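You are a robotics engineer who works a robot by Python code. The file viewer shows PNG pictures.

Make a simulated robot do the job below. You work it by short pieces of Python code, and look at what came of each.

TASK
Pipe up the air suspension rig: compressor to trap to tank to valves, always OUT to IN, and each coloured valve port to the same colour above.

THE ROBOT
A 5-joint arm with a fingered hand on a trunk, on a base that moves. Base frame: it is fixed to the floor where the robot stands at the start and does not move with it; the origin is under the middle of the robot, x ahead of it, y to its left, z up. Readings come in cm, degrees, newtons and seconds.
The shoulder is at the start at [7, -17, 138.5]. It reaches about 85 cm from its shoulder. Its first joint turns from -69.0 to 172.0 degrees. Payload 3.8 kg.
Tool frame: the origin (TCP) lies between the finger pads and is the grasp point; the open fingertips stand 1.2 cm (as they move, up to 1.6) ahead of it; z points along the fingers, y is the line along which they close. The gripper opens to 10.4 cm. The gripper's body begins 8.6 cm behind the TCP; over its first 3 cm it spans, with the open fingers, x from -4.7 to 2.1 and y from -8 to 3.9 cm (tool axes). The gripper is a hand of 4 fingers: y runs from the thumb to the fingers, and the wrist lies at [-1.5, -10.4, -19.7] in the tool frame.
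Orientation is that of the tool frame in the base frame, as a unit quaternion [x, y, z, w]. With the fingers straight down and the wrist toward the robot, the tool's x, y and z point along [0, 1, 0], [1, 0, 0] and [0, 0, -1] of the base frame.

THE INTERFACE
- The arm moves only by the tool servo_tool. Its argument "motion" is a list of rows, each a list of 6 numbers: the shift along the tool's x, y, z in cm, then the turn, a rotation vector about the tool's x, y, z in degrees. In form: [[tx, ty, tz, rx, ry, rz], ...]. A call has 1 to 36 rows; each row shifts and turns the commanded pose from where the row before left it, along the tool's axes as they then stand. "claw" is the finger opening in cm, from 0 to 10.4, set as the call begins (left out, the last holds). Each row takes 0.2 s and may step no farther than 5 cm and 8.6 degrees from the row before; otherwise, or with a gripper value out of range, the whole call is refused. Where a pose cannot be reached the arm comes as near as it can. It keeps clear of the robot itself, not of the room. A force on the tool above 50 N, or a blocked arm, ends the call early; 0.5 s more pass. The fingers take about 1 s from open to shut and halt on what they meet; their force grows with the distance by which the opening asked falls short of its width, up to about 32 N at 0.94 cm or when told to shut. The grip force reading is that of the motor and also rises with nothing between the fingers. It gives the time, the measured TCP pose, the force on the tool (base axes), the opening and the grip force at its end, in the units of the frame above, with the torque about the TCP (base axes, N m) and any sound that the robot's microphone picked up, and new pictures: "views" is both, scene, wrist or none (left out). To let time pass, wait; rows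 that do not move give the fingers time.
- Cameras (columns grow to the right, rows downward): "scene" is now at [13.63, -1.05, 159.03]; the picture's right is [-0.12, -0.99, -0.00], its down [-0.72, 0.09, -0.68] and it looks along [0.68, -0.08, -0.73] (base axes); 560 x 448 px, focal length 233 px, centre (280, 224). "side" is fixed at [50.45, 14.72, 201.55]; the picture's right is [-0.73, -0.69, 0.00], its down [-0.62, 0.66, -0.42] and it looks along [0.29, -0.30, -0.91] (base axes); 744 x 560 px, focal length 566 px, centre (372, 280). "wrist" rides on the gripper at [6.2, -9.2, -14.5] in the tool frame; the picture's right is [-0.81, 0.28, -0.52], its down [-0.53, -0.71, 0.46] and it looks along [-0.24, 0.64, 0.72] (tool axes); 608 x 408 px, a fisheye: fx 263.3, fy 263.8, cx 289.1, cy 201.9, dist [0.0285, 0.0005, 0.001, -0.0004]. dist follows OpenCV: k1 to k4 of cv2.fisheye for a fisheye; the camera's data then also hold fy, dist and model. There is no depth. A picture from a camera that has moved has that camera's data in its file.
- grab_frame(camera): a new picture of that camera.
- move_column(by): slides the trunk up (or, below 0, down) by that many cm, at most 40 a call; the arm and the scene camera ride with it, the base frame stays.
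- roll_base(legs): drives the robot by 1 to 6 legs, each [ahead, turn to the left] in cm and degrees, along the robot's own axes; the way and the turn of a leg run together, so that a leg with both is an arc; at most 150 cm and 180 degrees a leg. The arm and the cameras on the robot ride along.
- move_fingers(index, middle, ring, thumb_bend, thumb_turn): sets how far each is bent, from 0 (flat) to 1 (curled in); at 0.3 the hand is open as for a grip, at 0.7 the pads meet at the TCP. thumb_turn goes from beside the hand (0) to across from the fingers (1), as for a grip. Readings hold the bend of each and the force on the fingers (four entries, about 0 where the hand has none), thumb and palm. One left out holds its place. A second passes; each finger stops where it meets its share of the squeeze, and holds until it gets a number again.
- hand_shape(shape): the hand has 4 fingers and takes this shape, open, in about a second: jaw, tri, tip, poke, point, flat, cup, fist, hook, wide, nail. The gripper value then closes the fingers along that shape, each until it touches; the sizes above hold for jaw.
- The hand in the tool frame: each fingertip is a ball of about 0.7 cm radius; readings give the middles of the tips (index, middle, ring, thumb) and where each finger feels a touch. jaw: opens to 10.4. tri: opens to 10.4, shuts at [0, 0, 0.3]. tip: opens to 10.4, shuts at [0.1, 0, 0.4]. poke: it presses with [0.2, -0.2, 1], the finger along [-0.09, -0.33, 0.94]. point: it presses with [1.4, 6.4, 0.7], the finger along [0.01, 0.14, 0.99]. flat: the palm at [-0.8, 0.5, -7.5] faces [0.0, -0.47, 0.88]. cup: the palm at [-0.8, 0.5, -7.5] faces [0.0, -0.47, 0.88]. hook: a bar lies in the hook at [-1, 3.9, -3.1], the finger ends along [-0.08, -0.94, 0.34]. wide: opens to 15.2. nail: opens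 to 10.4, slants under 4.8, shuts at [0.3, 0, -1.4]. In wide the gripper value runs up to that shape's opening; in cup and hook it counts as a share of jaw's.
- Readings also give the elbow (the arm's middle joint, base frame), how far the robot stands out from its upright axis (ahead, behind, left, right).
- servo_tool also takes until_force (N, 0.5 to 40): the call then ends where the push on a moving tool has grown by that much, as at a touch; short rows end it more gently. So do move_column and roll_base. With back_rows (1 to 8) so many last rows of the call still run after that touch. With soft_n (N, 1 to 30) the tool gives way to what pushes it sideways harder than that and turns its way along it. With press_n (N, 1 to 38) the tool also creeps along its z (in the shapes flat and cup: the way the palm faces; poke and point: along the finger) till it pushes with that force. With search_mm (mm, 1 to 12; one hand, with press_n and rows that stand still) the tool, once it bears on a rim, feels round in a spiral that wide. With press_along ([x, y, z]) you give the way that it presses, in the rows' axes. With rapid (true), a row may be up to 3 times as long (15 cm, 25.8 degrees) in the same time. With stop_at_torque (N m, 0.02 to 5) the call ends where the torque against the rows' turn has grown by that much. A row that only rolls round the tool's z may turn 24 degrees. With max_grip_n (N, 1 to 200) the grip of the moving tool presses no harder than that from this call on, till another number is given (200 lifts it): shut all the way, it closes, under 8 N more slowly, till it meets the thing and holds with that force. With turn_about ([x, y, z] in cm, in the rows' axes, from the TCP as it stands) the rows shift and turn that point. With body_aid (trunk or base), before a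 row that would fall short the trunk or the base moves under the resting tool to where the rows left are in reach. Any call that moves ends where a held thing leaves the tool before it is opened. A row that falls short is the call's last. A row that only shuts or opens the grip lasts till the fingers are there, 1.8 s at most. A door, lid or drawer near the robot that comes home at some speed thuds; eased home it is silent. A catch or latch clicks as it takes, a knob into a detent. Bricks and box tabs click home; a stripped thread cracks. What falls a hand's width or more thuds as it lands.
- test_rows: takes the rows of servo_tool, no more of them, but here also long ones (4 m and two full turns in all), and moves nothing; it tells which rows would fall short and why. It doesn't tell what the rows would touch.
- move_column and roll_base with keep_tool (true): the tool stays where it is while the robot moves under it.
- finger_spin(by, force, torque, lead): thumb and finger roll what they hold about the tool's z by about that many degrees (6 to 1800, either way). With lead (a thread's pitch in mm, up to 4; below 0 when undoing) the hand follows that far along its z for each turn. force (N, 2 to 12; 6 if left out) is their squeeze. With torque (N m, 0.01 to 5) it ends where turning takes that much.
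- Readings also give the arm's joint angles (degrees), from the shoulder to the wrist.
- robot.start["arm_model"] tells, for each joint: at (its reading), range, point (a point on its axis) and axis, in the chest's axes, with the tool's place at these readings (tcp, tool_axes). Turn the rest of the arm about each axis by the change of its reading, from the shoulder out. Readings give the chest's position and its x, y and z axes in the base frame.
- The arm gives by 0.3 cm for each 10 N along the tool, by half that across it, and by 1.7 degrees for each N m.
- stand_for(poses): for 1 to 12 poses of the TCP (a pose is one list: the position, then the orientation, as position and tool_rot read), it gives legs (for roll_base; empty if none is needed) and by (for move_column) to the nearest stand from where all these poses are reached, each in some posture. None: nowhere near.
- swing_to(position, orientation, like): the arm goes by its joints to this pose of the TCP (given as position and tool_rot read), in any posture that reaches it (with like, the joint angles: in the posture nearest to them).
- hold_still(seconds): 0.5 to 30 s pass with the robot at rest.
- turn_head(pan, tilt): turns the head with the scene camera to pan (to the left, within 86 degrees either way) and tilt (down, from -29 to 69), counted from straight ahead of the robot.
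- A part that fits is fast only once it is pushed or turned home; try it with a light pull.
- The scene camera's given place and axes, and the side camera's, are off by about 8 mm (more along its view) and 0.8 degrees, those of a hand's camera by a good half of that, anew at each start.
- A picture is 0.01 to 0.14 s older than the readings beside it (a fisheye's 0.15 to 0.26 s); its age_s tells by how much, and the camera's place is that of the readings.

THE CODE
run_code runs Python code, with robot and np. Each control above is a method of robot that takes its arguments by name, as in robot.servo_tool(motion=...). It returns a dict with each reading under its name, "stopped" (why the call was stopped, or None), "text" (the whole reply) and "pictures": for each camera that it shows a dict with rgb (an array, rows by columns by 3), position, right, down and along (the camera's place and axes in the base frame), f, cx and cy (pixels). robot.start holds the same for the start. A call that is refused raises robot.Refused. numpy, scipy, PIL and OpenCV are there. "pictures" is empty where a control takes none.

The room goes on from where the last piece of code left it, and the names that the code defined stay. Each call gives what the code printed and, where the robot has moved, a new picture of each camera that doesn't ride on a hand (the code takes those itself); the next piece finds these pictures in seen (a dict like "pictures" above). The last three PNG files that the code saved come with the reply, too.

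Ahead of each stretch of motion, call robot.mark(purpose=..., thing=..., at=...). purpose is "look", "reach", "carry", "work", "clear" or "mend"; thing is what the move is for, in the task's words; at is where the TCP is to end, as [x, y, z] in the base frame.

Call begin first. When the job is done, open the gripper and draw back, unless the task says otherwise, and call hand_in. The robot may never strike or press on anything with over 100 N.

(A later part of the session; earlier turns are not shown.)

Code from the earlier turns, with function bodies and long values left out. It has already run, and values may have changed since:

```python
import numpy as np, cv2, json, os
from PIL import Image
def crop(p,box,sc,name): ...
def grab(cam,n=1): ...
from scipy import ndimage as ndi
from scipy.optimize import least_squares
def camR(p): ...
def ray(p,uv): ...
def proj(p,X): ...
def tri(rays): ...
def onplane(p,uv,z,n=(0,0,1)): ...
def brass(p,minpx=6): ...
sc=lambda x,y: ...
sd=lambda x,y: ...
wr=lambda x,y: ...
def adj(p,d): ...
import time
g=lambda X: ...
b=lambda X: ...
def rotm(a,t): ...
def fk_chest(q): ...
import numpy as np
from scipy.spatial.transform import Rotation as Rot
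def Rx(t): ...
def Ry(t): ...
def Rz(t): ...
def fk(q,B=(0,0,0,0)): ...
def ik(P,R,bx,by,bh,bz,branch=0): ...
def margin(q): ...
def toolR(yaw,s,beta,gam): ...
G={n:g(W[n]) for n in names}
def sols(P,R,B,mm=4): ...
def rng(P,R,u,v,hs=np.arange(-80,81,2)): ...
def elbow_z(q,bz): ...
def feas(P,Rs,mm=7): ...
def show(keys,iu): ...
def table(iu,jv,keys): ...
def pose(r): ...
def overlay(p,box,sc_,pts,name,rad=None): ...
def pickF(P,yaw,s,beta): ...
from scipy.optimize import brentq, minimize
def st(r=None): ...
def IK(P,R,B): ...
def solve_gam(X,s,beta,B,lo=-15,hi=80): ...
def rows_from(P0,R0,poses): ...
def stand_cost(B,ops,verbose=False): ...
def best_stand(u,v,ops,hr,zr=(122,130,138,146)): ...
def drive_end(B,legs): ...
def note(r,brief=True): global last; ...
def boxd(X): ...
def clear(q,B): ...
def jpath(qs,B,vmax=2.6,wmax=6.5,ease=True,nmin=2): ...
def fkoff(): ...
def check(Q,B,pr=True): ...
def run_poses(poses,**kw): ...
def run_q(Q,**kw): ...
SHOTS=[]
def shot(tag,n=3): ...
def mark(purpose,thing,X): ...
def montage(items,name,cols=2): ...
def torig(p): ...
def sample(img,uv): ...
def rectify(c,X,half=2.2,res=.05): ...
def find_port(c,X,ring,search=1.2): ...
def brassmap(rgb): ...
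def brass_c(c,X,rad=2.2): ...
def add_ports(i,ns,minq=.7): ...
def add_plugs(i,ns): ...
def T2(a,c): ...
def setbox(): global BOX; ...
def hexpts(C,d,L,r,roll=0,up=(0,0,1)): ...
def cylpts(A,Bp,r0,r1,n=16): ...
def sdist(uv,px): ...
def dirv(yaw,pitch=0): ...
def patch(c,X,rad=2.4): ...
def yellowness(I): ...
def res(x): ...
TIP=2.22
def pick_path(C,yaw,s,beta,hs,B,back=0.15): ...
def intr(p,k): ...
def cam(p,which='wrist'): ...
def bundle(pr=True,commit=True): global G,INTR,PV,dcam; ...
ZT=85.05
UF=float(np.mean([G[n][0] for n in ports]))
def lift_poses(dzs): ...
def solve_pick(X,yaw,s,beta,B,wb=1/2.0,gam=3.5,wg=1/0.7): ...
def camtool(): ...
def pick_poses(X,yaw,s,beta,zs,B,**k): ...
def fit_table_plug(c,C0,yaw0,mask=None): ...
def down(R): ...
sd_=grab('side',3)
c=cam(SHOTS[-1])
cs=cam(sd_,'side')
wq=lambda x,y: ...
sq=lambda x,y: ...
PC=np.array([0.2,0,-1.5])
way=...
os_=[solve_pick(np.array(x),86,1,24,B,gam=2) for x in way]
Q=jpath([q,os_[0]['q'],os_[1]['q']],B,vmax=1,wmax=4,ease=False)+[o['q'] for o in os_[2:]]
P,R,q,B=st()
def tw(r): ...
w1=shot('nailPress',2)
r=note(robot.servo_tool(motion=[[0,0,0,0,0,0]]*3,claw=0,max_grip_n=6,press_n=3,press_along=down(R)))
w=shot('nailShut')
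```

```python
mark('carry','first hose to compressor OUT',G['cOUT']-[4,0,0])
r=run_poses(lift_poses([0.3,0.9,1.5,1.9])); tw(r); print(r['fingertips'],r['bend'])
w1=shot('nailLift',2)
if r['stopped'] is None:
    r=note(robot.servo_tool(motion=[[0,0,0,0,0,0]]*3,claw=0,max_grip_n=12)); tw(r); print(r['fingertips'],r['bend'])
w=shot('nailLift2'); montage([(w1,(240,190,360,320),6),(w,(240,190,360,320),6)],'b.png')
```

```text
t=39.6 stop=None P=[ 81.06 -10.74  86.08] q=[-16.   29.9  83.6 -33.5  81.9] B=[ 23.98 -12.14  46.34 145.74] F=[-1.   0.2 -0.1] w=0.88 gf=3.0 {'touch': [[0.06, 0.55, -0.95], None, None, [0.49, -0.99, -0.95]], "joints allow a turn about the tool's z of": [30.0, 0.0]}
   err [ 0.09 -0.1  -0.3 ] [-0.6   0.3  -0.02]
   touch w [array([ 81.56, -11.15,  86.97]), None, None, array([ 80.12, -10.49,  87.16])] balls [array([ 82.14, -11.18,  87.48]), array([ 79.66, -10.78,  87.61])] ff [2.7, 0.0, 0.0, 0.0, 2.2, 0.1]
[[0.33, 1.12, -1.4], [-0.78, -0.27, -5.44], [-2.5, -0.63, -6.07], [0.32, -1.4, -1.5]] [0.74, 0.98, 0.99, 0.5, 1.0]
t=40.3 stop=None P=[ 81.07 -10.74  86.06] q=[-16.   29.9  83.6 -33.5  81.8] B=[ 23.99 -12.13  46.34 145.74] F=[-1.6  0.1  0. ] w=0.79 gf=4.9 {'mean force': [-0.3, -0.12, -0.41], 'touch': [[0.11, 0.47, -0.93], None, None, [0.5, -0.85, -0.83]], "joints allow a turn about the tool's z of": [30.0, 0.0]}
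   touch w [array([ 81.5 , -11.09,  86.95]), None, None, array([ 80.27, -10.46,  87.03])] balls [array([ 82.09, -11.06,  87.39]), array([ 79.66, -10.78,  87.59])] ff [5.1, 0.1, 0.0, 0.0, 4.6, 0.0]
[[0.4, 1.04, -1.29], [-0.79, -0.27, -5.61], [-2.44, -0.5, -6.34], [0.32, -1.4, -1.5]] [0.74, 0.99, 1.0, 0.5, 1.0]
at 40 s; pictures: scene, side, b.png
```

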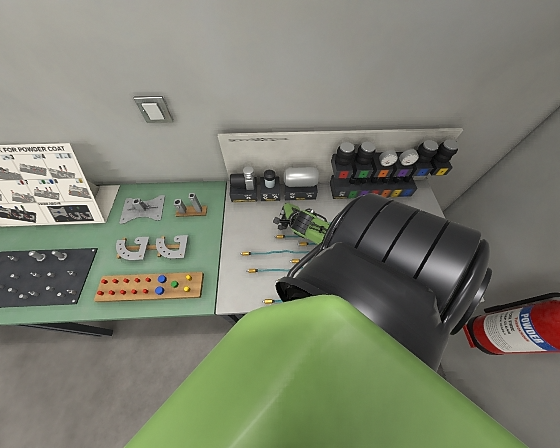

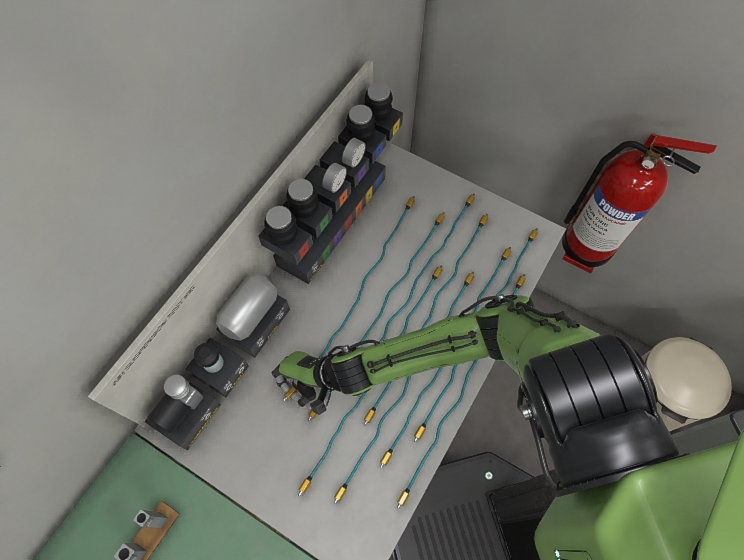

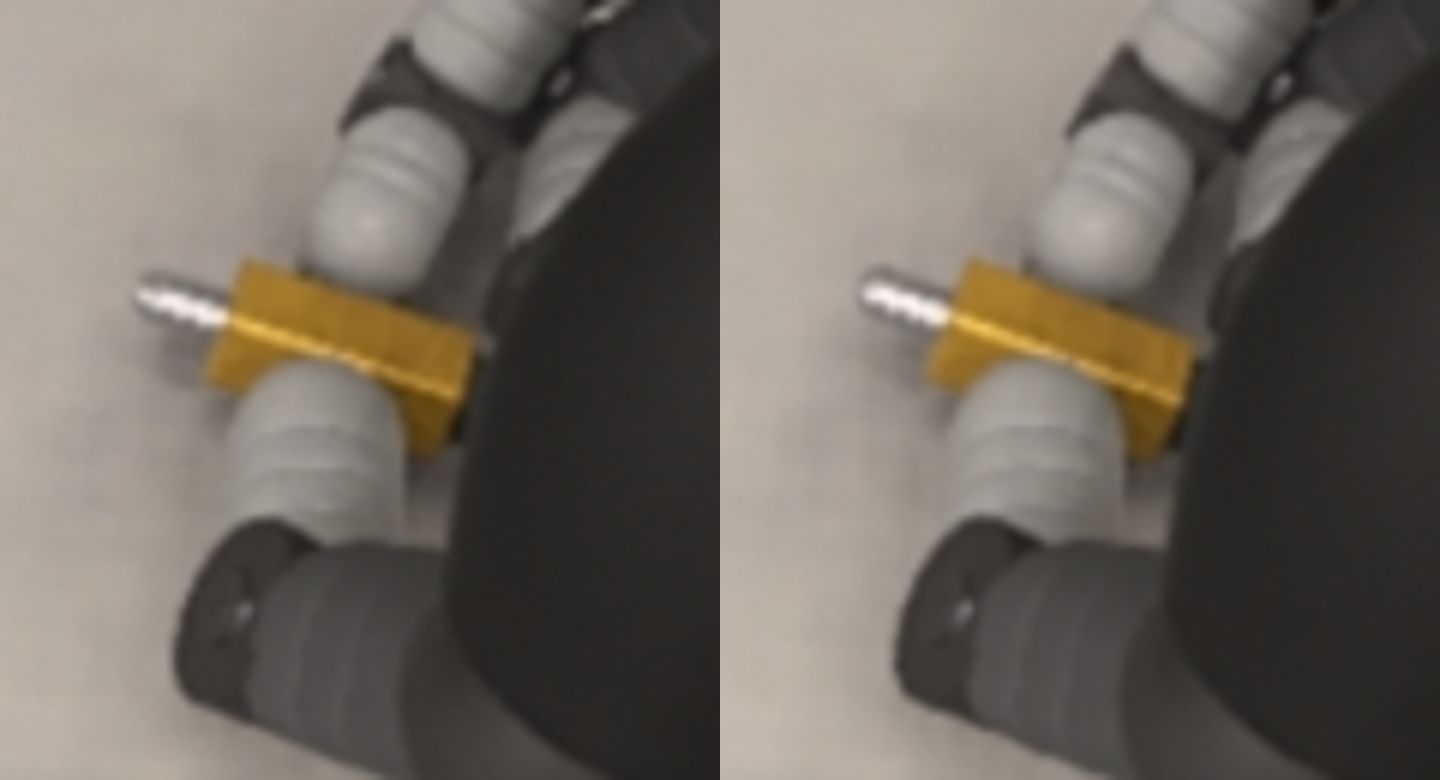

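```python
r=note(robot.servo_tool(motion=[[0,0,0,0,0,0]]*5,claw=0,max_grip_n=25)); tw(r); print(r['fingertips'],r['bend'])
w1=w; w=shot('nailLift3',4); montage([(w1,(250,210,340,290),8),(w,(250,210,340,290),8)],'b.png')
```

```text
t=41.4 stop=None P=[ 81.06 -10.73  86.06] q=[-16.   29.8  83.6 -33.5  81.8] B=[ 23.99 -12.13  46.34 145.74] F=[0.6 0.5 0.6] w=0.7 gf=11.1 {'mean force': [-0.03, -0.12, 0.0], 'touch': [[0.07, 0.52, -0.91], None, None, [0.23, -0.79, -1.08]], "joints allow a turn about the tool's z of": [30.0, 0.0]}
   touch w [array([ 81.53, -11.11,  86.92]), None, None, array([ 80.26, -10.8 ,  87.16])] balls [array([ 81.99, -11.11,  87.35]), array([ 79.72, -10.81,  87.57])] ff [11.6, 0.0, 0.0, 0.1, 11.8, 0.0]
[[0.32, 0.96, -1.28], [-0.8, -0.14, -5.94], [-2.49, -0.36, -6.56], [0.29, -1.33, -1.49]] [0.74, 1.0, 1.0, 0.5, 1.0]
at 41 s; pictures: scene, side, b.png
```

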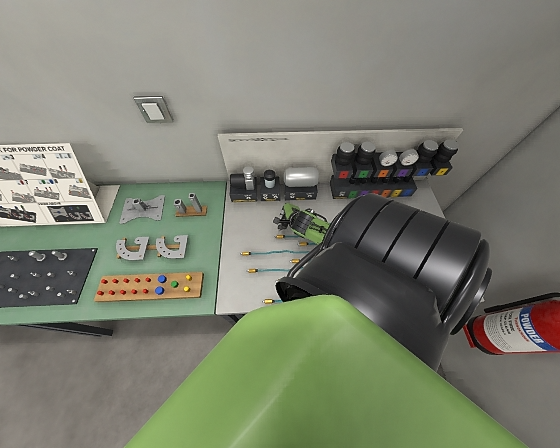

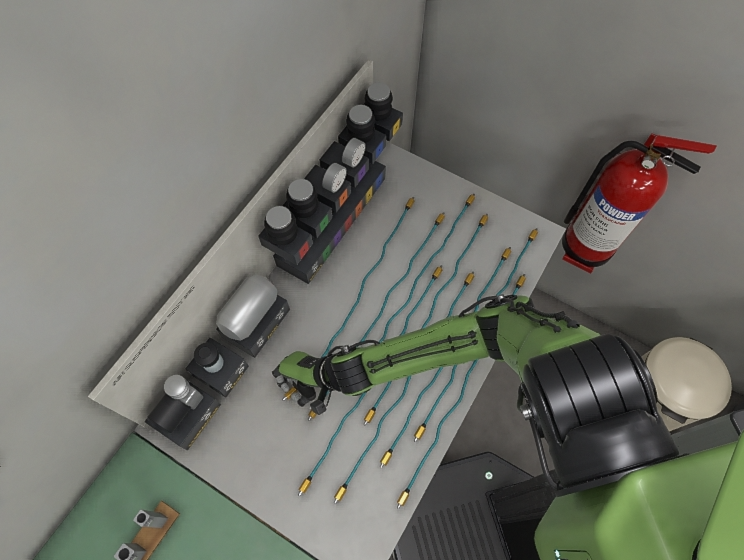

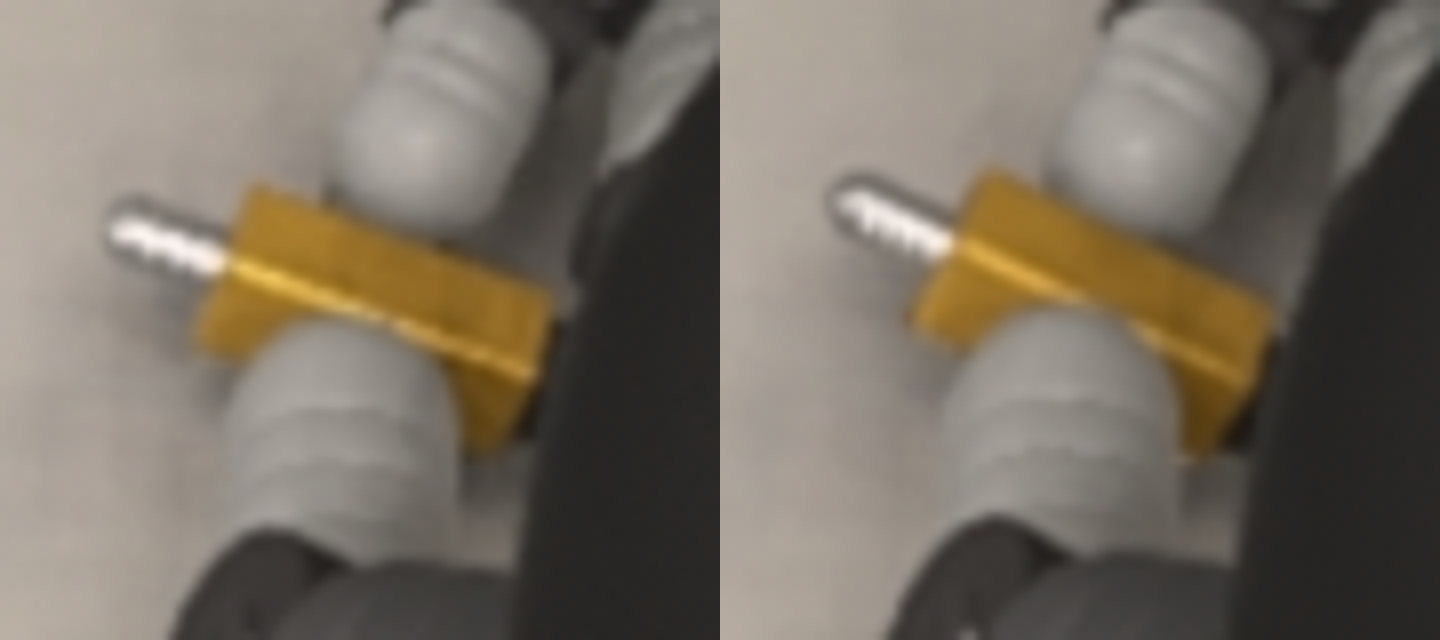

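```python
CT=camtool(); print(CT['position'])
def toolcam(p): c=dict(CT); c['rgb']=p['rgb']; return c
def pdir(be,ya,s=1):
    be,ya=np.radians([be,ya]); return np.array([s*np.cos(be)*np.cos(ya),np.sin(ya),np.sin(be)*np.cos(ya)])
def fit_kp(c,kp,tip,L=2.4,r=.69,x0=None):
    best=None
    def mk(x):
        d=pdir(x[3],x[4]); H=hexpts(x[:3],d,L,r,x[5],up=(0,0,-1)); return d,H
    for k in range(6):
      for sg in (1,-1):
        def res(x):
            d,H=mk(x); idx=[(k+sg*j)%6 for j in range(3)]; idx+= [6+j for j in idx]
            return np.r_[(proj(c,H[idx])-kp).ravel()/.6,(proj(c,x[:3]+d*TIP)-tip)/.6,(x[1]+.15)/.15,x[4]/8,x[5]/40]
        so=least_squares(res,[.2,-.15,-.9,10,0,0])
        d,H=mk(so.x); mid=H[(k+sg)%6]
        if np.linalg.norm(mid-c['position'])<np.linalg.norm(so.x[:3]+d*L/2-c['position']) and (best is None or so.cost<best.cost): best=so
    C=np.linalg.inv(best.jac.T@best.jac); print('cost',round(best.cost,1),best.x,'sd',np.sqrt(np.diag(C))); return best.x
f8=lambda pts,ox:np.array([[250+(x-ox)/8,210+y/8] for x,y in pts])
x=fit_kp(toolcam(w),f8([(985,166),(955,240),(912,322),(1276,318),(1245,388),(1200,462)],720),f8([(828,188)],720)[0])
x1=fit_kp(toolcam(w1),f8([(256,184),(228,264),(192,345),(555,296),(532,376),(495,455)],0),f8([(103,222)],0)[0])
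```

```text
[  5.78  -8.19 -13.34]
cost 3.4 [ 0.08 -0.   -0.89 15.67  4.8   2.5 ] sd [0.05 0.07 0.1  2.58 1.63 3.5 ]
cost 4.9 [ 0.01  0.04 -0.83 21.89  1.07  1.37] sd [0.05 0.07 0.11 2.6  1.6  3.6 ]
at 41 s; pictures: none, as the robot has not moved
```

```python
fitsrc='''
SS=6
def ycc(rgb):
    f=rgb.astype(np.float32); Y=.299*f[...,0]+.587*f[...,1]+.114*f[...,2]; return Y,(f[...,0]+f[...,1])/2-f[...,2]
def frame(d,up):
    e1=np.cross(up,d); e1/=np.linalg.norm(e1); return e1,np.cross(d,e1)
class PlugFit:
    def __init__(s,c,C0,up,occl=None,rad=2.9,geo=None,nip=True):
        s.c=c; s.up=np.array(up,float); I,px,s.box=patch(c,C0,rad); s.px=px; s.I=I
        s.Y,s.Cb=ycc(I); s.h,s.w=s.Y.shape; s.geo=dict(GEO if geo is None else geo); s.nip=nip
        s.m=np.ones((s.h,s.w),bool) if occl is None else ~occl[s.box[1]:s.box[3],s.box[0]:s.box[2]]
        yy,xx=np.mgrid[:s.h,:s.w]; s.bg=[]
        n=4
        for a in np.linspace(0,s.w,n):
            for e in np.linspace(0,s.h,n): s.bg.append(np.maximum(0,1-np.abs(xx-a)/(s.w/(n-1)))*np.maximum(0,1-np.abs(yy-e)/(s.h/(n-1))))
    def poly(s,uv,img,val):
        p=np.round(((uv-s.box[:2])*SS-.5)*16).astype(np.int32); cv2.fillConvexPoly(img,cv2.convexHull(p),int(val),cv2.LINE_8,4)
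    def layers(s,C,d,roll):
        g_=s.geo; c=s.c; e1,e2=frame(d,s.up); L,r=g_['L'],g_['r']; o=c['position']
        lab=np.zeros((s.h*SS,s.w*SS),np.uint8); v=o-C; front=(o-(C+d*L/2))@d>0; rear=(o-(C-d*L/2))@d<0
        def nipple():
            if not s.nip: return
            rn=g_['rn']; T=C+d*g_['tip']; pts=np.vstack([cylpts(C+d*L/2,T-d*.3,rn,rn),cylpts(T-d*.12,T,rn*.8,rn*.4)]); s.poly(proj(c,pts),lab,20)
            n_=np.cross(d,v); n_/=np.linalg.norm(n_)
            for k,(a,e) in enumerate(((-.6,-.2),(-.2,.2),(.2,.6))):
                m=np.cross(n_,d); m*=np.sign(m@v)
                s.poly(proj(c,np.array([X+n_*rn*t+m*rn*np.sqrt(1-t*t) for X in (C+d*L/2,T-d*.2) for t in (a,e)])),lab,21+k)
        def boot(): s.poly(proj(c,cylpts(C-d*L/2,C-d*(L/2+.8),.5,.36)),lab,30)
        if not front: nipple()
        if not rear: boot()
        a=np.radians(np.arange(6)*60+roll); ring=r*(np.outer(np.cos(a),e1)+np.outer(np.sin(a),e2))
        F=proj(c,C+ring+d*L/2); K=proj(c,C+ring-d*L/2); vis=[]
        for k in range(6):
            n_=ring[k]+ring[(k+1)%6]; vis.append(n_@(o-(C+n_/2))>0)
            if vis[-1]: s.poly(np.array([F[k],F[(k+1)%6],K[k],K[(k+1)%6]]),lab,1+k)
        if front: s.poly(F,lab,7)
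        if rear: s.poly(K,lab,7)
        for k in range(6):
            if vis[k] and vis[k-1]:
                t=K[k]-F[k]; n_=np.array([-t[1],t[0]])/np.linalg.norm(t)*.5; s.poly(np.array([F[k]+n_,F[k]-n_,K[k]+n_,K[k]-n_]),lab,10+k)
        if front: nipple()
        if rear: boot()
        ids=np.nonzero(np.bincount(lab.ravel(),minlength=31))[0]
        return {int(i):cv2.resize((lab==i).astype(np.float32),(s.w,s.h),interpolation=cv2.INTER_AREA) for i in ids}
    def setup(s,C,d,roll):
        ly=s.layers(C,d,roll); body=sum(v for k,v in ly.items() if 0<k<20); nip=sum([v for k,v in ly.items() if 20<=k<30],0*body)
        s.wc=(ndi.binary_dilation(body>.3,iterations=5)&s.m)*1.
        s.wy=((ndi.binary_erosion(body>.5,iterations=2)|ndi.binary_dilation(nip>.3,iterations=3))&s.m)*1.
    def resid(s,C,d,roll,full=False):
        ly=s.layers(C,d,roll); out=[]; mod=[]
        for T,w,sg,sc_ in ((s.Cb,s.wc,s.geo['sc'],3.),(s.Y,s.wy,s.geo['sy'],9.)):
            bl=lambda x:cv2.GaussianBlur(x.astype(np.float32),(0,0),sg)
            if T is s.Cb:
                bod=sum(v for k,v in ly.items() if 0<k<20); A=[bl(bod),bl(ly[0]*(.25+s.Y/200))]+[bl(v) for k,v in ly.items() if 0<k<20]+[bl(1-bod-ly[0])]
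                lam=np.r_[0,0,np.full(len(A)-3,.03),.01]
            else:
                A=[bl(v) for k,v in ly.items() if k]; nb=len(A); b0=bl(ly[0]); A+=[b0]+[b0*x for x in s.bg]; lam=np.r_[np.full(nb+1,1e-4),np.full(len(s.bg),.05)]
            k=w>0; M=np.stack([a[k] for a in A],1).astype(float); co=np.linalg.solve(M.T@M+np.diag(lam+1e-6),M.T@T[k])
            out.append((M@co-T[k])/sc_); mod.append(np.tensordot(co,np.array(A),1))
        return (out,mod) if full else np.concatenate(out)
def gn(f,x0,steps,it=8,fs=2.):
    x=np.array(x0,float); steps=np.array(steps,float); cost=lambda r:(fs*fs*(np.sqrt(1+(r/fs)**2)-1)).sum()
    r=f(x); H=None
    for i in range(it):
        J=np.stack([(f(x+e)-f(x-e))/2 for e in np.diag(steps)],1); w=1/np.sqrt(1+(r/fs)**2)
        H=J.T@(J*w[:,None]); dx=-np.linalg.solve(H+1e-3*np.eye(len(x)),J.T@(w*r))
        for a in (1.3,.6,.25):
            r2=f(x+a*dx*steps)
            if cost(r2)<cost(r): x=x+a*dx*steps; r=r2; break
        else: break
        if np.abs(dx).max()<.04: break
    return x,cost(r),np.sqrt(np.diag(np.linalg.inv(H+1e-6*np.eye(len(x)))))*steps
'''
exec(fitsrc)
GEO=dict(L=2.36,r=.68,tip=2.22,rn=.25,sc=1.6,sy=.8)
def handmask(p,tips=None,grow=2):
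    """thumb, thenar and palm in the wrist picture"""
    Y,Cb=ycc(p['rgb']); m=np.zeros(Y.shape,np.uint8)
    cv2.fillPoly(m,[np.array([(345,200),(325,222),(316,246),(311,268),(306,285),(298,300),(330,330),(420,300),(420,200)],np.int32)],1)
    return m>0
idx={s_['tag']:i for i,s_ in enumerate(SHOTS)}; print(idx)
tests=[(2,'L2'),(2,'L3'),(3,'L2'),(2,'L4')]
t=time.time()
pfs=[]
for i,n in tests:
    c=cam(SHOTS[i]); pf=PlugFit(c,G[n]+[0,.4,0],(0,0,1)); pf.setup(G[n],dirv(90),0); pfs.append((pf,n))
def f(x):
    r=[]
    for k,(pf,n) in enumerate(pfs):
        pf.geo=dict(zip(('L','r','tip','rn','sc','sy'),x[:6])); y=x[6+3*k:9+3*k]
        r.append(pf.resid(np.array([G[n][0]+y[0],G[n][1]+y[1],ZT+.6]),dirv(90+y[2]),0))
    return np.concatenate(r)
x,cst,sd2=gn(f,np.r_[2.36,.68,2.22,.25,1.6,.8,np.zeros(12)],np.r_[.04,.02,.04,.02,.1,.08,np.tile([.025,.025,1.],4)],it=7)
print(x[:6],x[6:].reshape(-1,3),cst,len(f(x)),time.time()-t)
GEO=dict(zip(('L','r','tip','rn','sc','sy'),x[:6]))
for k,(pf,n) in enumerate(pfs):
    pf.geo=GEO; y=x[6+3*k:9+3*k]
    xx,cst,sd2=gn(lambda z:pf.resid(z[:3],dirv(z[3],z[4]),z[5]),[G[n][0]+y[0],G[n][1]+y[1],ZT+.6,90+y[2],0,0],[.025,.025,.04,1,1.5,2])
    print(n,xx,sd2)
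```

```text
{'start': 0, 'stand': 1, 'preL1': 2, 'atL1': 3, 'gripL1': 4, 'liftL1': 5, 'downL1': 6, 'openL1': 7, 'pressL1': 8, 'grip2L1': 9, 'lift2L1': 10, 'nailL1': 11, 'nailDown': 12, 'nailPress': 13, 'nailShut': 14, 'nailLift': 15, 'nailLift2': 16, 'nailLift3': 17}
[2.38 0.72 2.17 0.25 1.33 0.91] [[ 0.08 -0.02 -0.25]
 [ 0.06  0.06 -0.4 ]
 [ 0.02  0.03  0.13]
 [ 0.02 -0.18  0.37]] 1358.269458411771 7034 11.764820098876953
L2 [ 75.08 -10.62  85.72  89.27  -1.58   0.66] [0.01 0.01 0.03 0.15 0.47 0.38]
L3 [ 71.7  -19.11  85.76  89.45  -1.56  -0.53] [0.   0.01 0.03 0.08 0.24 0.44]
L2 [ 75.04 -10.56  85.67  89.7   -1.55   0.88] [0.   0.   0.01 0.07 0.21 0.18]
L4 [68.62  2.08 85.65 90.39  0.19 -0.27] [0.   0.02 0.03 0.08 0.17 0.58]
at 41 s; pictures: none, as the robot has not moved
```

```python
GEO.update(L=2.39,r=.72,tip=2.19)
def thumbmask(p,ball=None,grow=3.5):
    m=handmask(p).astype(np.uint8)
    if ball is None: ball=(295,264.5,14.5)
    u,v,r_=ball
    cv2.circle(m,(int(u),int(v)),int(r_+grow),1,-1); cv2.line(m,(int(u),int(v)),(int(u-4),int(v+30)),1,int(2*(r_+grow)))
    return m>0
def fit_hand(p,s=1,x0=None,occl=None,name=None,pri=(.25,5)):
    c=toolcam(p); x0=np.array([.1,-.05,-.9,15,0,0.] if x0 is None else x0,float)
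    occl=thumbmask(p) if occl is None else occl
    pf=PlugFit(c,x0[:3]+pdir(x0[3],x0[4],s)*.4,(0,0,-1),occl)
    x=x0
    for k in range(2):
        pf.setup(x[:3],pdir(x[3],x[4],s),x[5])
        x,cst,sd2=gn(lambda z:np.r_[pf.resid(z[:3],pdir(z[3],z[4],s),z[5]),(z[1]+.05)/pri[0]*3,z[4]/pri[1]*3],x,[.025,.025,.04,1.5,1,2],it=10)
    d=pdir(x[3],x[4],s); n=len(pf.resid(x[:3],d,x[5]))
    print(p['tag'],'C',x[:3],'beta,yaw,roll',x[3:].round(1),'tip',x[:3]+d*GEO['tip'],'cost/n',round(cst/n,2),'sd',sd2)
    return x,drawfit(c,pf.box,x[:3],d,x[5],(0,0,-1),occl)
def drawfit(c,box,C,d,roll,up,occl=None,size=640,extra=()):
    s_=max(1,size//max(box[2]-box[0],box[3]-box[1])); im=Image.fromarray(c['rgb']).crop(box); im=np.array(im.resize((im.width*s_,im.height*s_),Image.BICUBIC))
    H=(proj(c,hexpts(C,d,GEO['L'],GEO['r'],roll,up))-box[:2])*s_
    for uv in H: cv2.circle(im,tuple(int(round(v)) for v in uv),2,(255,0,0),-1)
    for X,col in [(C+d*GEO['tip'],(0,0,255))]+list(extra):
        uv=(proj(c,X)-box[:2])*s_; cv2.drawMarker(im,tuple(int(round(v)) for v in uv),col,cv2.MARKER_CROSS,14,1)
    if occl is not None:
        mm=cv2.resize(occl[box[1]:box[3],box[0]:box[2]].astype(np.uint8),None,fx=s_,fy=s_,interpolation=cv2.INTER_NEAREST); im[(mm>0)&(cv2.erode(mm,np.ones((3,3)))==0)]=(0,255,0)
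    return im
def tile(ims,name,cols=2): montage([(i,(0,0,i.shape[1],i.shape[0]),1) for i in ims],name,cols)
ims=[]
for i,be in ((14,24),(15,22),(16,20),(17,15)):
    x,im=fit_hand(SHOTS[i],x0=[.05,0,-1.1 if i==14 else -.9,be,0,0]); ims.append(im)
tile(ims,'a.png')
P,R=SHOTS[14]['tool']; print('on table: up in tool',R.T@[0,0,1], 'z of tool origin',P)
```

```text
nailShut C [ 0.27 -0.05 -1.43] beta,yaw,roll [22.  -5.7  0.8] tip [ 2.29 -0.27 -0.62] cost/n 0.76 sd [0.01 0.01 0.02 0.25 0.18 0.25]
nailLift C [ 0.12 -0.04 -1.01] beta,yaw,roll [20.5 -1.8 -0.1] tip [ 2.17 -0.11 -0.24] cost/n 0.61 sd [0.01 0.01 0.01 0.14 0.09 0.31]
nailLift2 C [ 0.11 -0.09 -1.04] beta,yaw,roll [18.8 -0.   0.7] tip [ 2.18 -0.09 -0.33] cost/n 0.68 sd [0.01 0.01 0.02 0.28 0.19 0.29]
nailLift3 C [ 0.12 -0.09 -1.06] beta,yaw,roll [15.8  5.1  1.3] tip [ 2.22  0.1  -0.46] cost/n 0.82 sd [0.   0.01 0.01 0.1  0.09 0.26]
on table: up in tool [ 0.4  -0.02 -0.92] z of tool origin [ 80.96 -10.64  84.48]
at 41 s; pictures: a.png
```

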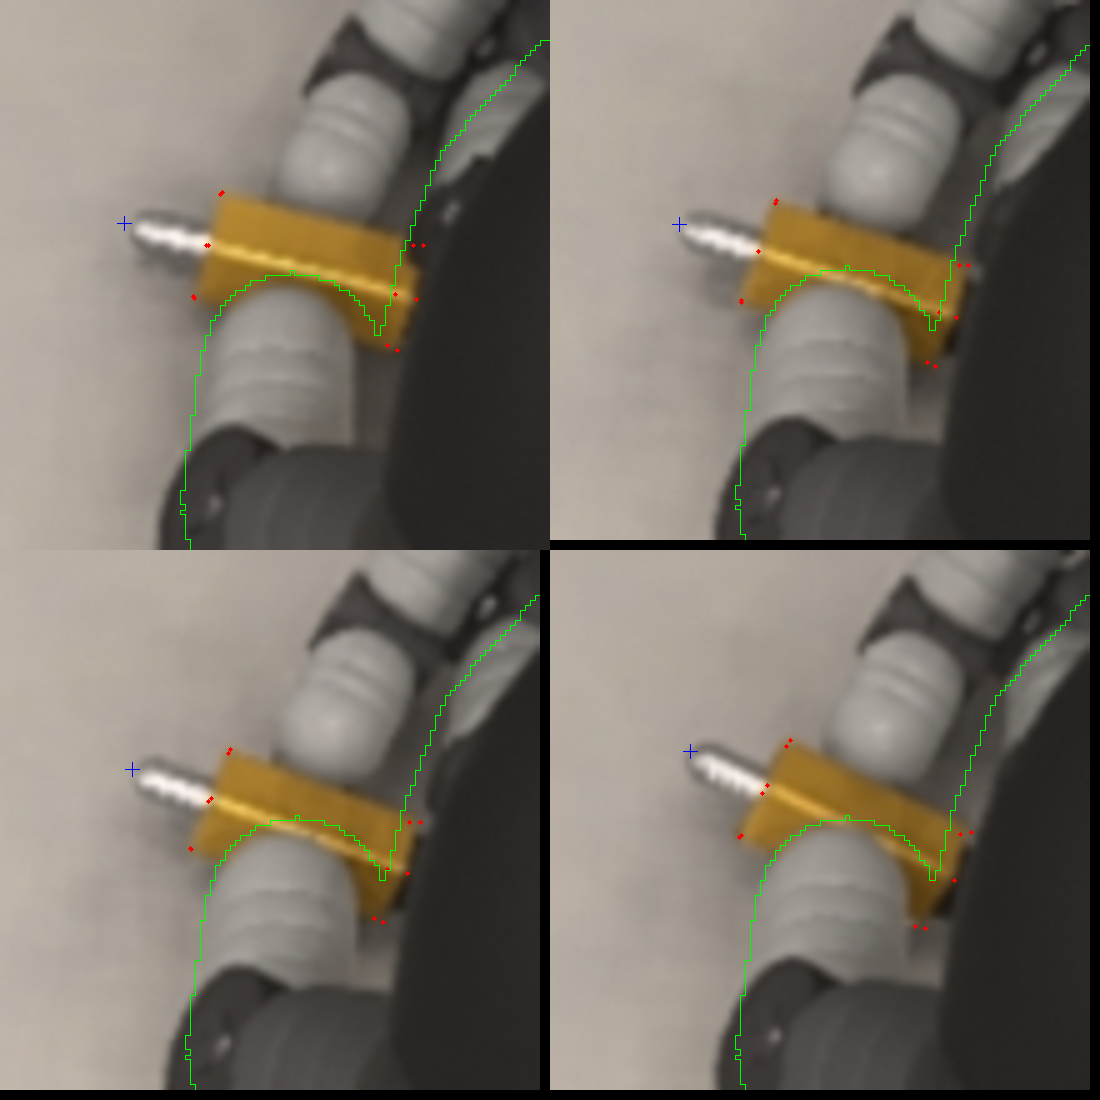

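```python
def thumbmask(p,grow=2):
    Y,Cb=ycc(p['rgb']); yy,xx=np.mgrid[:Y.shape[0],:Y.shape[1]]
    reg=np.zeros(Y.shape,np.uint8); cv2.fillPoly(reg,[np.array([(345,200),(327,222),(318,246),(314,262),(311,285),(298,300),(330,330),(420,300),(420,200)],np.int32)],1)
    then=(reg>0)&(Y<62)&(Cb<14)
    # thumb tip: fit a rounded end to the grey blob
    grey=((Cb<16)&(Y>95))*1.
    def model(z):
        a=np.array(z[:2]); e=a+[-3,24]; px=np.stack([xx[235:295,270:320]+.5,yy[235:295,270:320]+.5],-1); t=np.clip((px-a)@(e-a)/((e-a)@(e-a)),0,1)
        return np.linalg.norm(px-a-t[...,None]*(e-a),axis=-1)-z[2]
    best=None
    for u in np.arange(288,304,1.):
        for v in np.arange(254,274,1.):
            s_=model((u,v,14)); ins=(s_<0)&(s_>-3)&(yy[235:295,270:320]<v); out=(s_>0)&(s_<3)&(yy[235:295,270:320]<v)
            sc_=np.minimum(Cb[235:295,270:320],70)[out].mean()-np.minimum(Cb[235:295,270:320],70)[ins].mean()
            if best is None or sc_>best[0]: best=(sc_,u,v)
    m=np.zeros(Y.shape,bool); m[235:295,270:320]=model((best[1],best[2],14))<grow+.5
    p['thumb']=best[1:]
    return m|ndi.binary_dilation(then,iterations=1)
ims=[]
for i,be in ((14,24),(17,15)):
    x,im=fit_hand(SHOTS[i],x0=[.05,0,-1.1 if i==14 else -.9,be,0,0]); ims.append(im); print(SHOTS[i]['thumb'])
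tile(ims,'a.png')
HELD=dict(C=x[:3].copy(),d=pdir(x[3],x[4]),s=1,x=x)
def plugR(yaw,gam,pitch=0,held=None):
    h=held or HELD; d=h['d']; y=np.array([0,1.,0]); y=y-d*(d@y); y/=np.linalg.norm(y); A=np.array([d,y,np.cross(d,y)]).T
    p=dirv(yaw,pitch); yw=np.cross([0,0,-1.],h['s']*p); yw/=np.linalg.norm(yw); dn=np.cross(h['s']*p,yw); gm=np.radians(gam)
    y2=yw*np.cos(gm)+dn*np.sin(gm); return np.array([p,y2,np.cross(p,y2)]).T@A.T
def tip_pose(Xtip,B,g0=25,yaw=0,pitch=0,held=None):
    h=held or HELD; T=h['C']+h['d']*GEO['tip']
    def mk(gm): R=plugR(yaw,gm,pitch,h); return Xtip-R@T,R
    gs=np.arange(-30,95,3.); v=[IK(*mk(x),B) for x in gs]; cand=[]
    for i in range(len(gs)-1):
        if v[i][2] and v[i+1][2] and v[i][1]*v[i+1][1]<=0:
            gm=brentq(lambda x:IK(*mk(x),B)[1],gs[i],gs[i+1]); q=IK(*mk(gm),B)[0]
            if margin(q)>0: cand.append((abs(gm-g0),gm,q))
    if not cand: return None
    _,gm,q=min(cand,key=lambda a:a[0]); P,R=mk(gm); return dict(P=P,R=R,q=q,gam=gm)
P,R,q,B=st()
for du in (-1.5,0,1.0):
    o=tip_pose(G['cOUT']+[du,0,0],B); print(du,o['gam'],o['q'],clear(o['q'],B))
o=tip_pose(G['cOUT']+[-1.5,0,0],B)
def tips_along(Q,B): return np.array([fk(q,B)[0]+fk(q,B)[1]@(HELD['C']+HELD['d']*GEO['tip']) for q in Q])
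Q=jpath([q,o['q']],B,vmax=1.6,wmax=5); check(Q,B); print(tips_along(Q,B)[::2])
```

```text
nailShut C [ 0.28 -0.01 -1.34] beta,yaw,roll [20.  -7.   1.7] tip [ 2.32 -0.28 -0.6 ] cost/n 1.05 sd [0.01 0.01 0.01 0.23 0.15 0.19]
(np.float64(294.0), np.float64(263.0))
nailLift3 C [-0.    0.16 -0.7 ] beta,yaw,roll [16.2  4.8  2.5] tip [ 2.09  0.34 -0.09] cost/n 1.27 sd [0.   0.01 0.01 0.1  0.06 0.27]
(np.float64(293.0), np.float64(262.0))
-1.5 30.64211420298179 [ 23.06  16.45  52.97 -68.89 135.91] (1.16, 2, 0)
0 30.41054786358399 [ 26.46  16.94  47.11 -66.42 134.77] (1.18, 2, 0)
1.0 30.357000183916085 [ 28.98  17.26  42.63 -64.38 133.95] (0.2, 1, 5)
rows 18 minclear (-0.27, 2, 0) at 10 margin 36.1
 tcp [[81.2, -10.7, 86.0], [82.7, -9.8, 85.5], [84.2, -8.7, 85.2], [85.5, -7.3, 85.0], [86.5, -5.8, 84.9], [87.4, -4.1, 85.1], [88.1, -2.1, 85.5], [88.6, 0.0, 86.1], [88.8, 1.8, 86.8]] [88.78  2.12 87.  ]
[[81.99 -8.96 86.85]
 [83.74 -8.24 86.47]
 [85.48 -7.31 86.13]
 [87.01 -6.24 85.91]
 [88.3  -5.   85.82]
 [89.35 -3.58 85.9 ]
 [90.12 -1.98 86.18]
 [90.61 -0.17 86.72]
 [90.77  1.31 87.34]]
at 41 s; pictures: a.png
```

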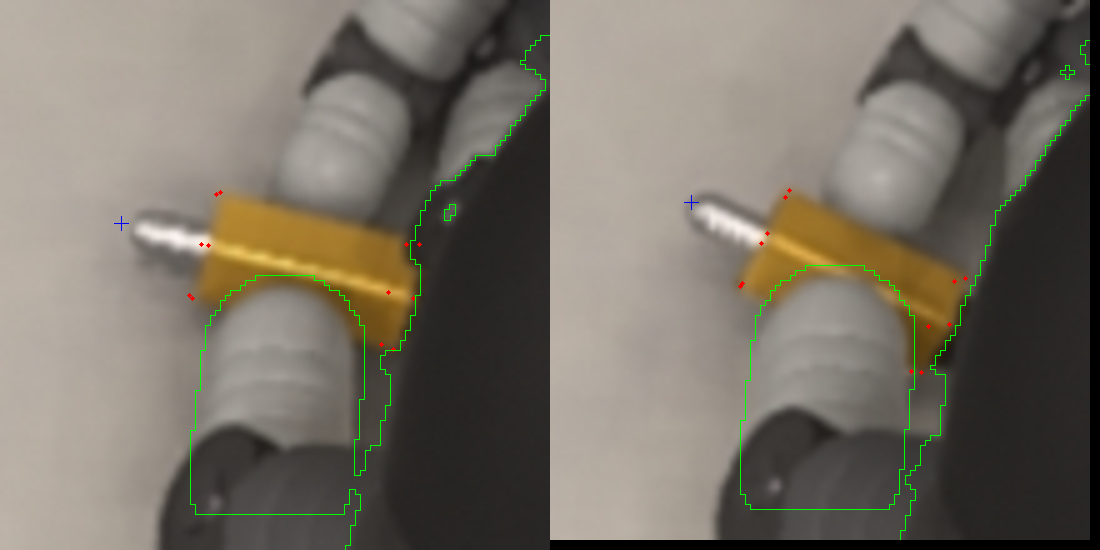

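```python
def cam_from_tool(P,R,rgb):
    c=dict(CT); c['rgb']=rgb; c['position']=P+R@CT['position']; c['right'],c['down'],c['along']=(R@camR(CT)).T; return c
def tool_from_cam(c):
    R=camR(c)@camR(CT).T; return c['position']-R@CT['position'],R
for i in range(2,18):
    s_=SHOTS[i]; out=[]
    for c in (cam(s_),cam_from_tool(*s_['tool'],s_['rgb']),cam_from_tool(*fk(s_['q'],s_['B'])[:2],s_['rgb'])):
        out.append(np.mean([find_port(c,G[n],True)[2][1:] for n in ('cOUT','tIN','tOUT')],0))
    print(i,s_['tag'],*[o.round(2) for o in out],'| tcp-cam',(s_['tool'][0]-tool_from_cam(cam(s_))[0]).round(2),'fk-cam',(fk(s_['q'],s_['B'])[0]-tool_from_cam(cam(s_))[0]).round(2))
```

```text
2 preL1 [-0.05  0.11] [0.   0.13] [-0.07  0.24] | tcp-cam [ 0.06  0.08 -0.01] fk-cam [0.08 0.01 0.04]
3 atL1 [ 0.06 -0.06] [0.09 0.14] [0.02 0.21] | tcp-cam [-0.04  0.    0.19] fk-cam [ 0.03 -0.04  0.21]
4 gripL1 [-0.1   0.03] [ 0.01 -0.08] [-0.06 -0.02] | tcp-cam [-0.14  0.06 -0.02] fk-cam [-0.16 -0.01  0.04]
5 liftL1 [0.05 0.08] [0.1  0.09] [0.04 0.14] | tcp-cam [-0.13 -0.    0.1 ] fk-cam [-0.04 -0.02  0.09]
6 downL1 [ 0.05 -0.08] [-0.02 -0.2 ] [-0.1   0.06] | tcp-cam [ 0.05 -0.05 -0.12] fk-cam [ 0.12 -0.1   0.05]
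7 openL1 [ 0.06 -0.07] [-0.02 -0.2 ] [-0.1   0.05] | tcp-cam [ 0.05 -0.06 -0.12] fk-cam [ 0.11 -0.11  0.05]
8 pressL1 [-0.02 -0.2 ] [-0.07  0.02] [-0.19  0.  ] | tcp-cam [ 0.03 -0.05  0.19] fk-cam [ 0.06 -0.15  0.15]
9 grip2L1 [-0.06 -0.07] [-0.06 -0.07] [-0.18 -0.11] | tcp-cam [ 0.03  0.02 -0.02] fk-cam [-0.04 -0.13  0.  ]
10 lift2L1 [ 0.12 -0.31] [ 0.05 -0.46] [-0.05 -0.42] | tcp-cam [-0.06 -0.1  -0.14] fk-cam [-0.04 -0.17 -0.09]
11 nailL1 [0.05 0.04] [-0.04 -0.05] [-0.1  -0.12] | tcp-cam [-0.09 -0.13  0.01] fk-cam [-0.1  -0.18 -0.07]
12 nailDown [-0.2  -0.16] [-0.15  0.01] [-0.31 -0.12] | tcp-cam [0.06 0.03 0.14] fk-cam [ 0.02 -0.13  0.05]
13 nailPress [-0.02 -0.02] [0.1  0.07] [-0.17  0.02] | tcp-cam [-0.06  0.11  0.09] fk-cam [ 0.01 -0.15  0.01]
14 nailShut [-0.06  0.13] [-0.01  0.18] [-0.2  -0.01] | tcp-cam [0.03 0.06 0.02] fk-cam [-0.04 -0.16 -0.11]
15 nailLift [0.02 0.03] [-0.02  0.03] [-0.22 -0.  ] | tcp-cam [ 0.09 -0.01 -0.05] fk-cam [-0.02 -0.24 -0.02]
16 nailLift2 [-0.01 -0.02] [-0.06 -0.01] [-0.23 -0.07] | tcp-cam [ 0.08 -0.02 -0.06] fk-cam [-0.03 -0.24 -0.02]
17 nailLift3 [-0.02 -0.02] [-0.06  0.  ] [-0.19 -0.14] | tcp-cam [ 0.09 -0.01 -0.06] fk-cam [-0.09 -0.19 -0.06]
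at 41 s; pictures: none, as the robot has not moved
```

```python
def blend(A,Bp,k):
    return A[0]+k*(Bp[0]-A[0]),Rot.from_rotvec(k*Rot.from_matrix(Bp[1]@A[1].T).as_rotvec()).as_matrix()@A[1]
EST=blend(st()[:2],tool_from_cam(cam(SHOTS[-1])),.5)
def est_after(r,pred,k):
    global EST
    m=st(r)[:2]
    if pred is None or r['stopped']: EST=m
    else:
        if np.linalg.norm(pred[0]-m[0])>.45: k=.9
        EST=blend(pred,m,k)
def run_poses(poses,**kw):
    rows=rows_from(EST[0],EST[1],poses)
    A=np.array(rows); assert len(rows)<=36 and np.linalg.norm(A[:,:3],axis=1).max()<=5 and np.linalg.norm(A[:,3:],axis=1).max()<=8.6,(len(rows),np.linalg.norm(A[:,:3],axis=1).max(),np.linalg.norm(A[:,3:],axis=1).max())
    r=note(robot.servo_tool(motion=rows,**kw)); P,R,q,B=st()
    print('   err',(P-poses[-1][0]).round(2),np.degrees(Rot.from_matrix(R@poses[-1][1].T).as_rotvec()).round(2))
    est_after(r,None if 'press_n' in kw else poses[-1],.55 if np.linalg.norm(A[:,:3],axis=1).sum()>5 else .35)
    return r
def still(n=1,**kw):
    r=note(robot.servo_tool(motion=[[0,0,0,0,0,0]]*n,**kw))
    if 'press_n' in kw or r['stopped']: est_after(r,None,1)
    return r
def shot(tag,n=3):
    global EST
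    p=grab('wrist',n); p.pop('raw'); P,R,q,B=st(); p['tool']=(P,R); p['tag']=tag; p['q']=q; p['B']=B; SHOTS.append(p)
    EST=blend(EST,tool_from_cam(cam(p)),.35); p['est']=EST; return p
def qnow():
    q,r_,ok=IK(EST[0],EST[1],st()[3]); qm=st()[2]
    return q if ok and np.abs(q-qm).max()<4 else qm
YH=0.12
def fit_hand(p,s=1,x0=None,occl=None,pri=(.012,6),yh=None):
    c=toolcam(p); x0=np.array([.1,.12,-.8,15,0,0.] if x0 is None else x0,float); yh=YH if yh is None else yh
    occl=thumbmask(p) if occl is None else occl
    pf=PlugFit(c,x0[:3]+pdir(x0[3],x0[4],s)*.4,(0,0,-1),occl)
    x=x0
    for k in range(2):
        pf.setup(x[:3],pdir(x[3],x[4],s),x[5])
        x,cst,sd2=gn(lambda z:np.r_[pf.resid(z[:3],pdir(z[3],z[4],s),z[5]),np.full(25,(z[1]-yh)/pri[0]/5),z[4]/pri[1]*3],x,[.025,.025,.04,1.5,1,2],it=10)
    d=pdir(x[3],x[4],s); n=len(pf.resid(x[:3],d,x[5]))
    print(p['tag'],'C',x[:3],'beta,yaw,roll',x[3:].round(1),'tip',x[:3]+d*GEO['tip'],'cost/n',round(cst/n,2),'thumb',p.get('thumb'))
    return x,drawfit(c,pf.box,x[:3],d,x[5],(0,0,-1),occl)
def sethold(x,s=1):
    global HELD; HELD=dict(C=np.array(x[:3]),d=pdir(x[3],x[4],s),s=s,x=np.array(x))
x,im=fit_hand(SHOTS[17],x0=HELD['x']); sethold(x)
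def raised(q,B,dX):
    """joint vector near q with the pinch moved by dX"""
    P,R=fk(q,B)[:2]; X=P+R@PC+dX
    def res(z):
        P2,R2=fk(z,B)[:2]; return np.r_[(P2+R2@PC-X)*5,np.degrees(Rot.from_matrix(R2@R.T).as_rotvec())*.2]
    return least_squares(res,q).x
B=st()[3]; q=qnow()
o=tip_pose(G['cOUT']+[-1.5,0,0],B)
m1=raised(q+(o['q']-q)*.3,B,[-1.5,1.5,3.6]); m2=raised(q+(o['q']-q)*.75,B,[-2,1.2,2.6])
Q=jpath([q,m1,m2,o['q']],B,vmax=1.6,wmax=5.5); check(Q,B); print(tips_along(Q,B)[::2])
mark('carry','first hose to compressor OUT',o['P'])
r=run_q(Q); tw(r)
w=shot('preC',4); x,im=fit_hand(w,x0=HELD['x']); crop(w,(0,0,608,408),2,'a.png'); tile([im],'b.png',1)
```

```text
nailLift3 C [-0.    0.16 -0.7 ] beta,yaw,roll [16.2  4.8  2.5] tip [ 2.09  0.34 -0.09] cost/n 1.27 thumb (np.float64(293.0), np.float64(262.0))
rows 17 minclear (1.16, 2, 0) at 16 margin 36.1
 tcp [[81.3, -10.3, 86.3], [82.2, -8.7, 87.4], [83.1, -6.9, 88.5], [83.8, -5.3, 89.1], [84.4, -3.6, 89.1], [85.3, -1.9, 88.6], [86.7, -0.2, 87.9], [88.2, 1.4, 87.2], [88.8, 2.1, 87.0]] [88.78  2.12 87.  ]
[[82.02 -8.57 87.23]
 [83.31 -7.07 88.36]
 [84.48 -5.59 89.44]
 [85.37 -4.21 90.  ]
 [86.19 -2.85 89.95]
 [87.24 -1.5  89.39]
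 [88.69 -0.19 88.52]
 [90.2   1.02 87.74]
 [90.78  1.62 87.49]]
t=45.1 stop=None P=[88.66  2.14 86.99] q=[ 22.6  16.4  53.7 -69.1 135.9] B=[ 24.05 -12.05  46.34 145.82] F=[ 0.2 -0.6 -0.4] w=0.68 gf=11.1 {'touch': [[0.12, 0.55, -0.88], None, None, [0.51, -0.78, -1.04]], "joints allow a turn about the tool's z of": [0.0, 0.0]}
   err [-0.11  0.02 -0.01] [-0.02 -0.13  0.25]
   touch w [array([88.58,  1.21, 87.46]), None, None, array([88.79,  2.24, 88.38])] balls [array([88.7 ,  0.64, 87.64]), array([88.41,  2.5 , 88.96])] ff [12.2, 0.0, 0.0, 0.0, 11.6, 0.0]
preC C [-0.01  0.13 -0.75] beta,yaw,roll [14.7  2.3  0.1] tip [ 2.11  0.21 -0.2 ] cost/n 0.49 thumb (np.float64(293.0), np.float64(262.0))
at 45 s; pictures: scene, side, a.png, b.png
```

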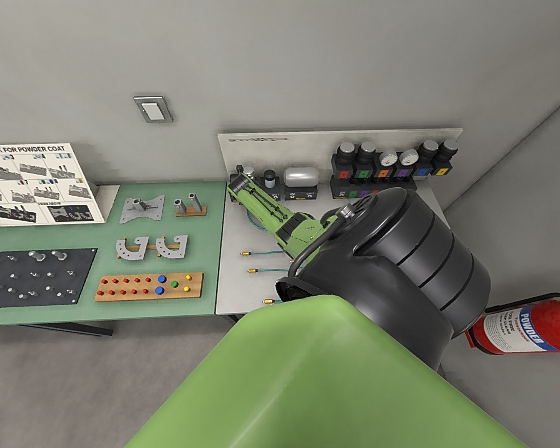

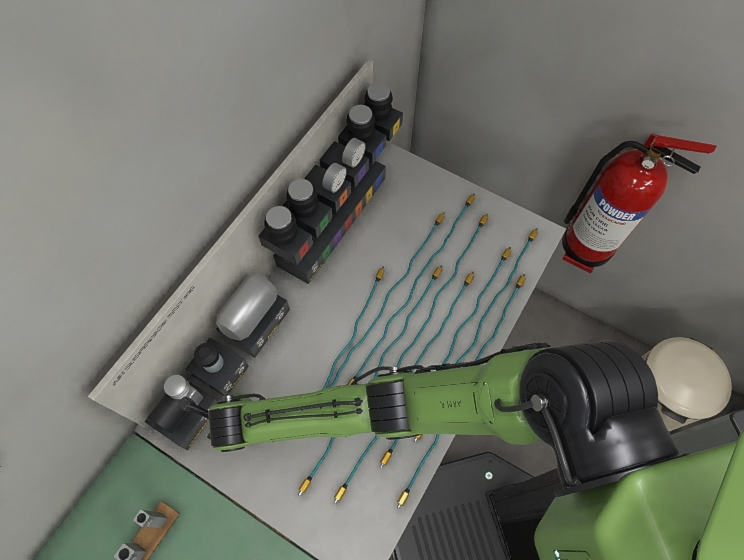

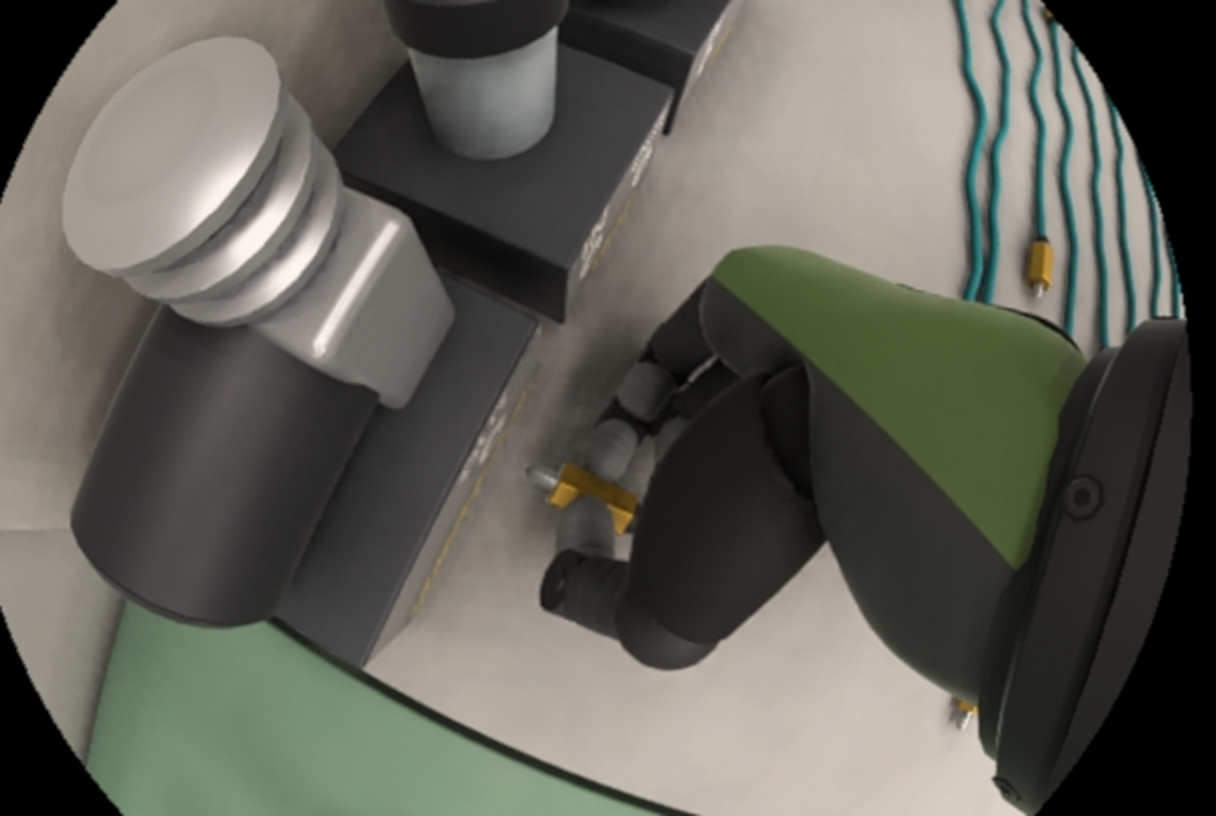

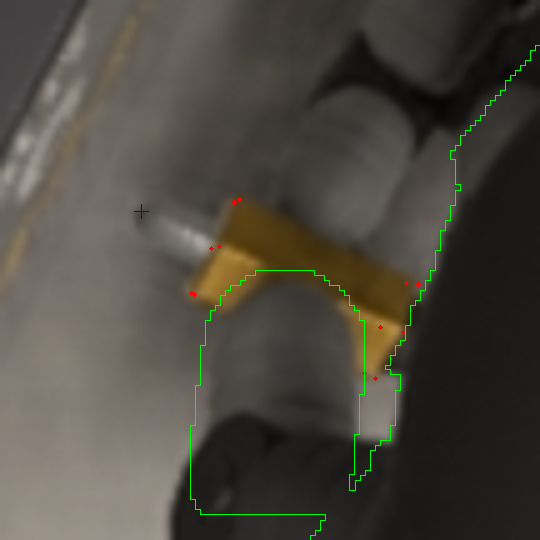

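```python
sethold(x)
c=cam(w); P,R=EST
Tw=P+R@(HELD['C']+HELD['d']*GEO['tip']); print('tip world',Tw,'axis',R@HELD['d'],'port',G['cOUT'],'cam',c['position'])
ims=[]
for n in ('cOUT','tIN','tOUT'):
    I,_,_=rectify(c,G[n],3.5,.02); I=I.astype(np.uint8).copy(); cv2.drawMarker(I,(175,175),(255,0,0),cv2.MARKER_CROSS,20,1); ims.append(I); print(n,find_port(c,G[n],True)[1:])
tile(ims,'a.png',3)
ring=[G['cOUT']+[0,.8*np.cos(a),.8*np.sin(a)] for a in np.arange(8)*np.pi/4]
edge=[np.array([UF,v,z]) for v in (-2,0,4,8) for z in (ZT,ZT+5.5)]
overlay(c,(200,160,320,280),9,ring+edge+[G['cOUT'],Tw,np.r_[UF,Tw[1:]]],'b.png')
```

```text
tip world [90.65  1.73 87.62] axis [1.   0.03 0.05] port [92.28  1.62 87.49] cam [ 89.73   2.02 103.57]
cOUT (0.4523868262767792, array([ 0.  , -1.05, -0.37]))
tIN (0.42044976353645325, array([ 0.  , -0.7 , -0.32]))
tOUT (0.4485951364040375, array([ 0.  , -0.73, -0.52]))
at 45 s; pictures: a.png, b.png
```

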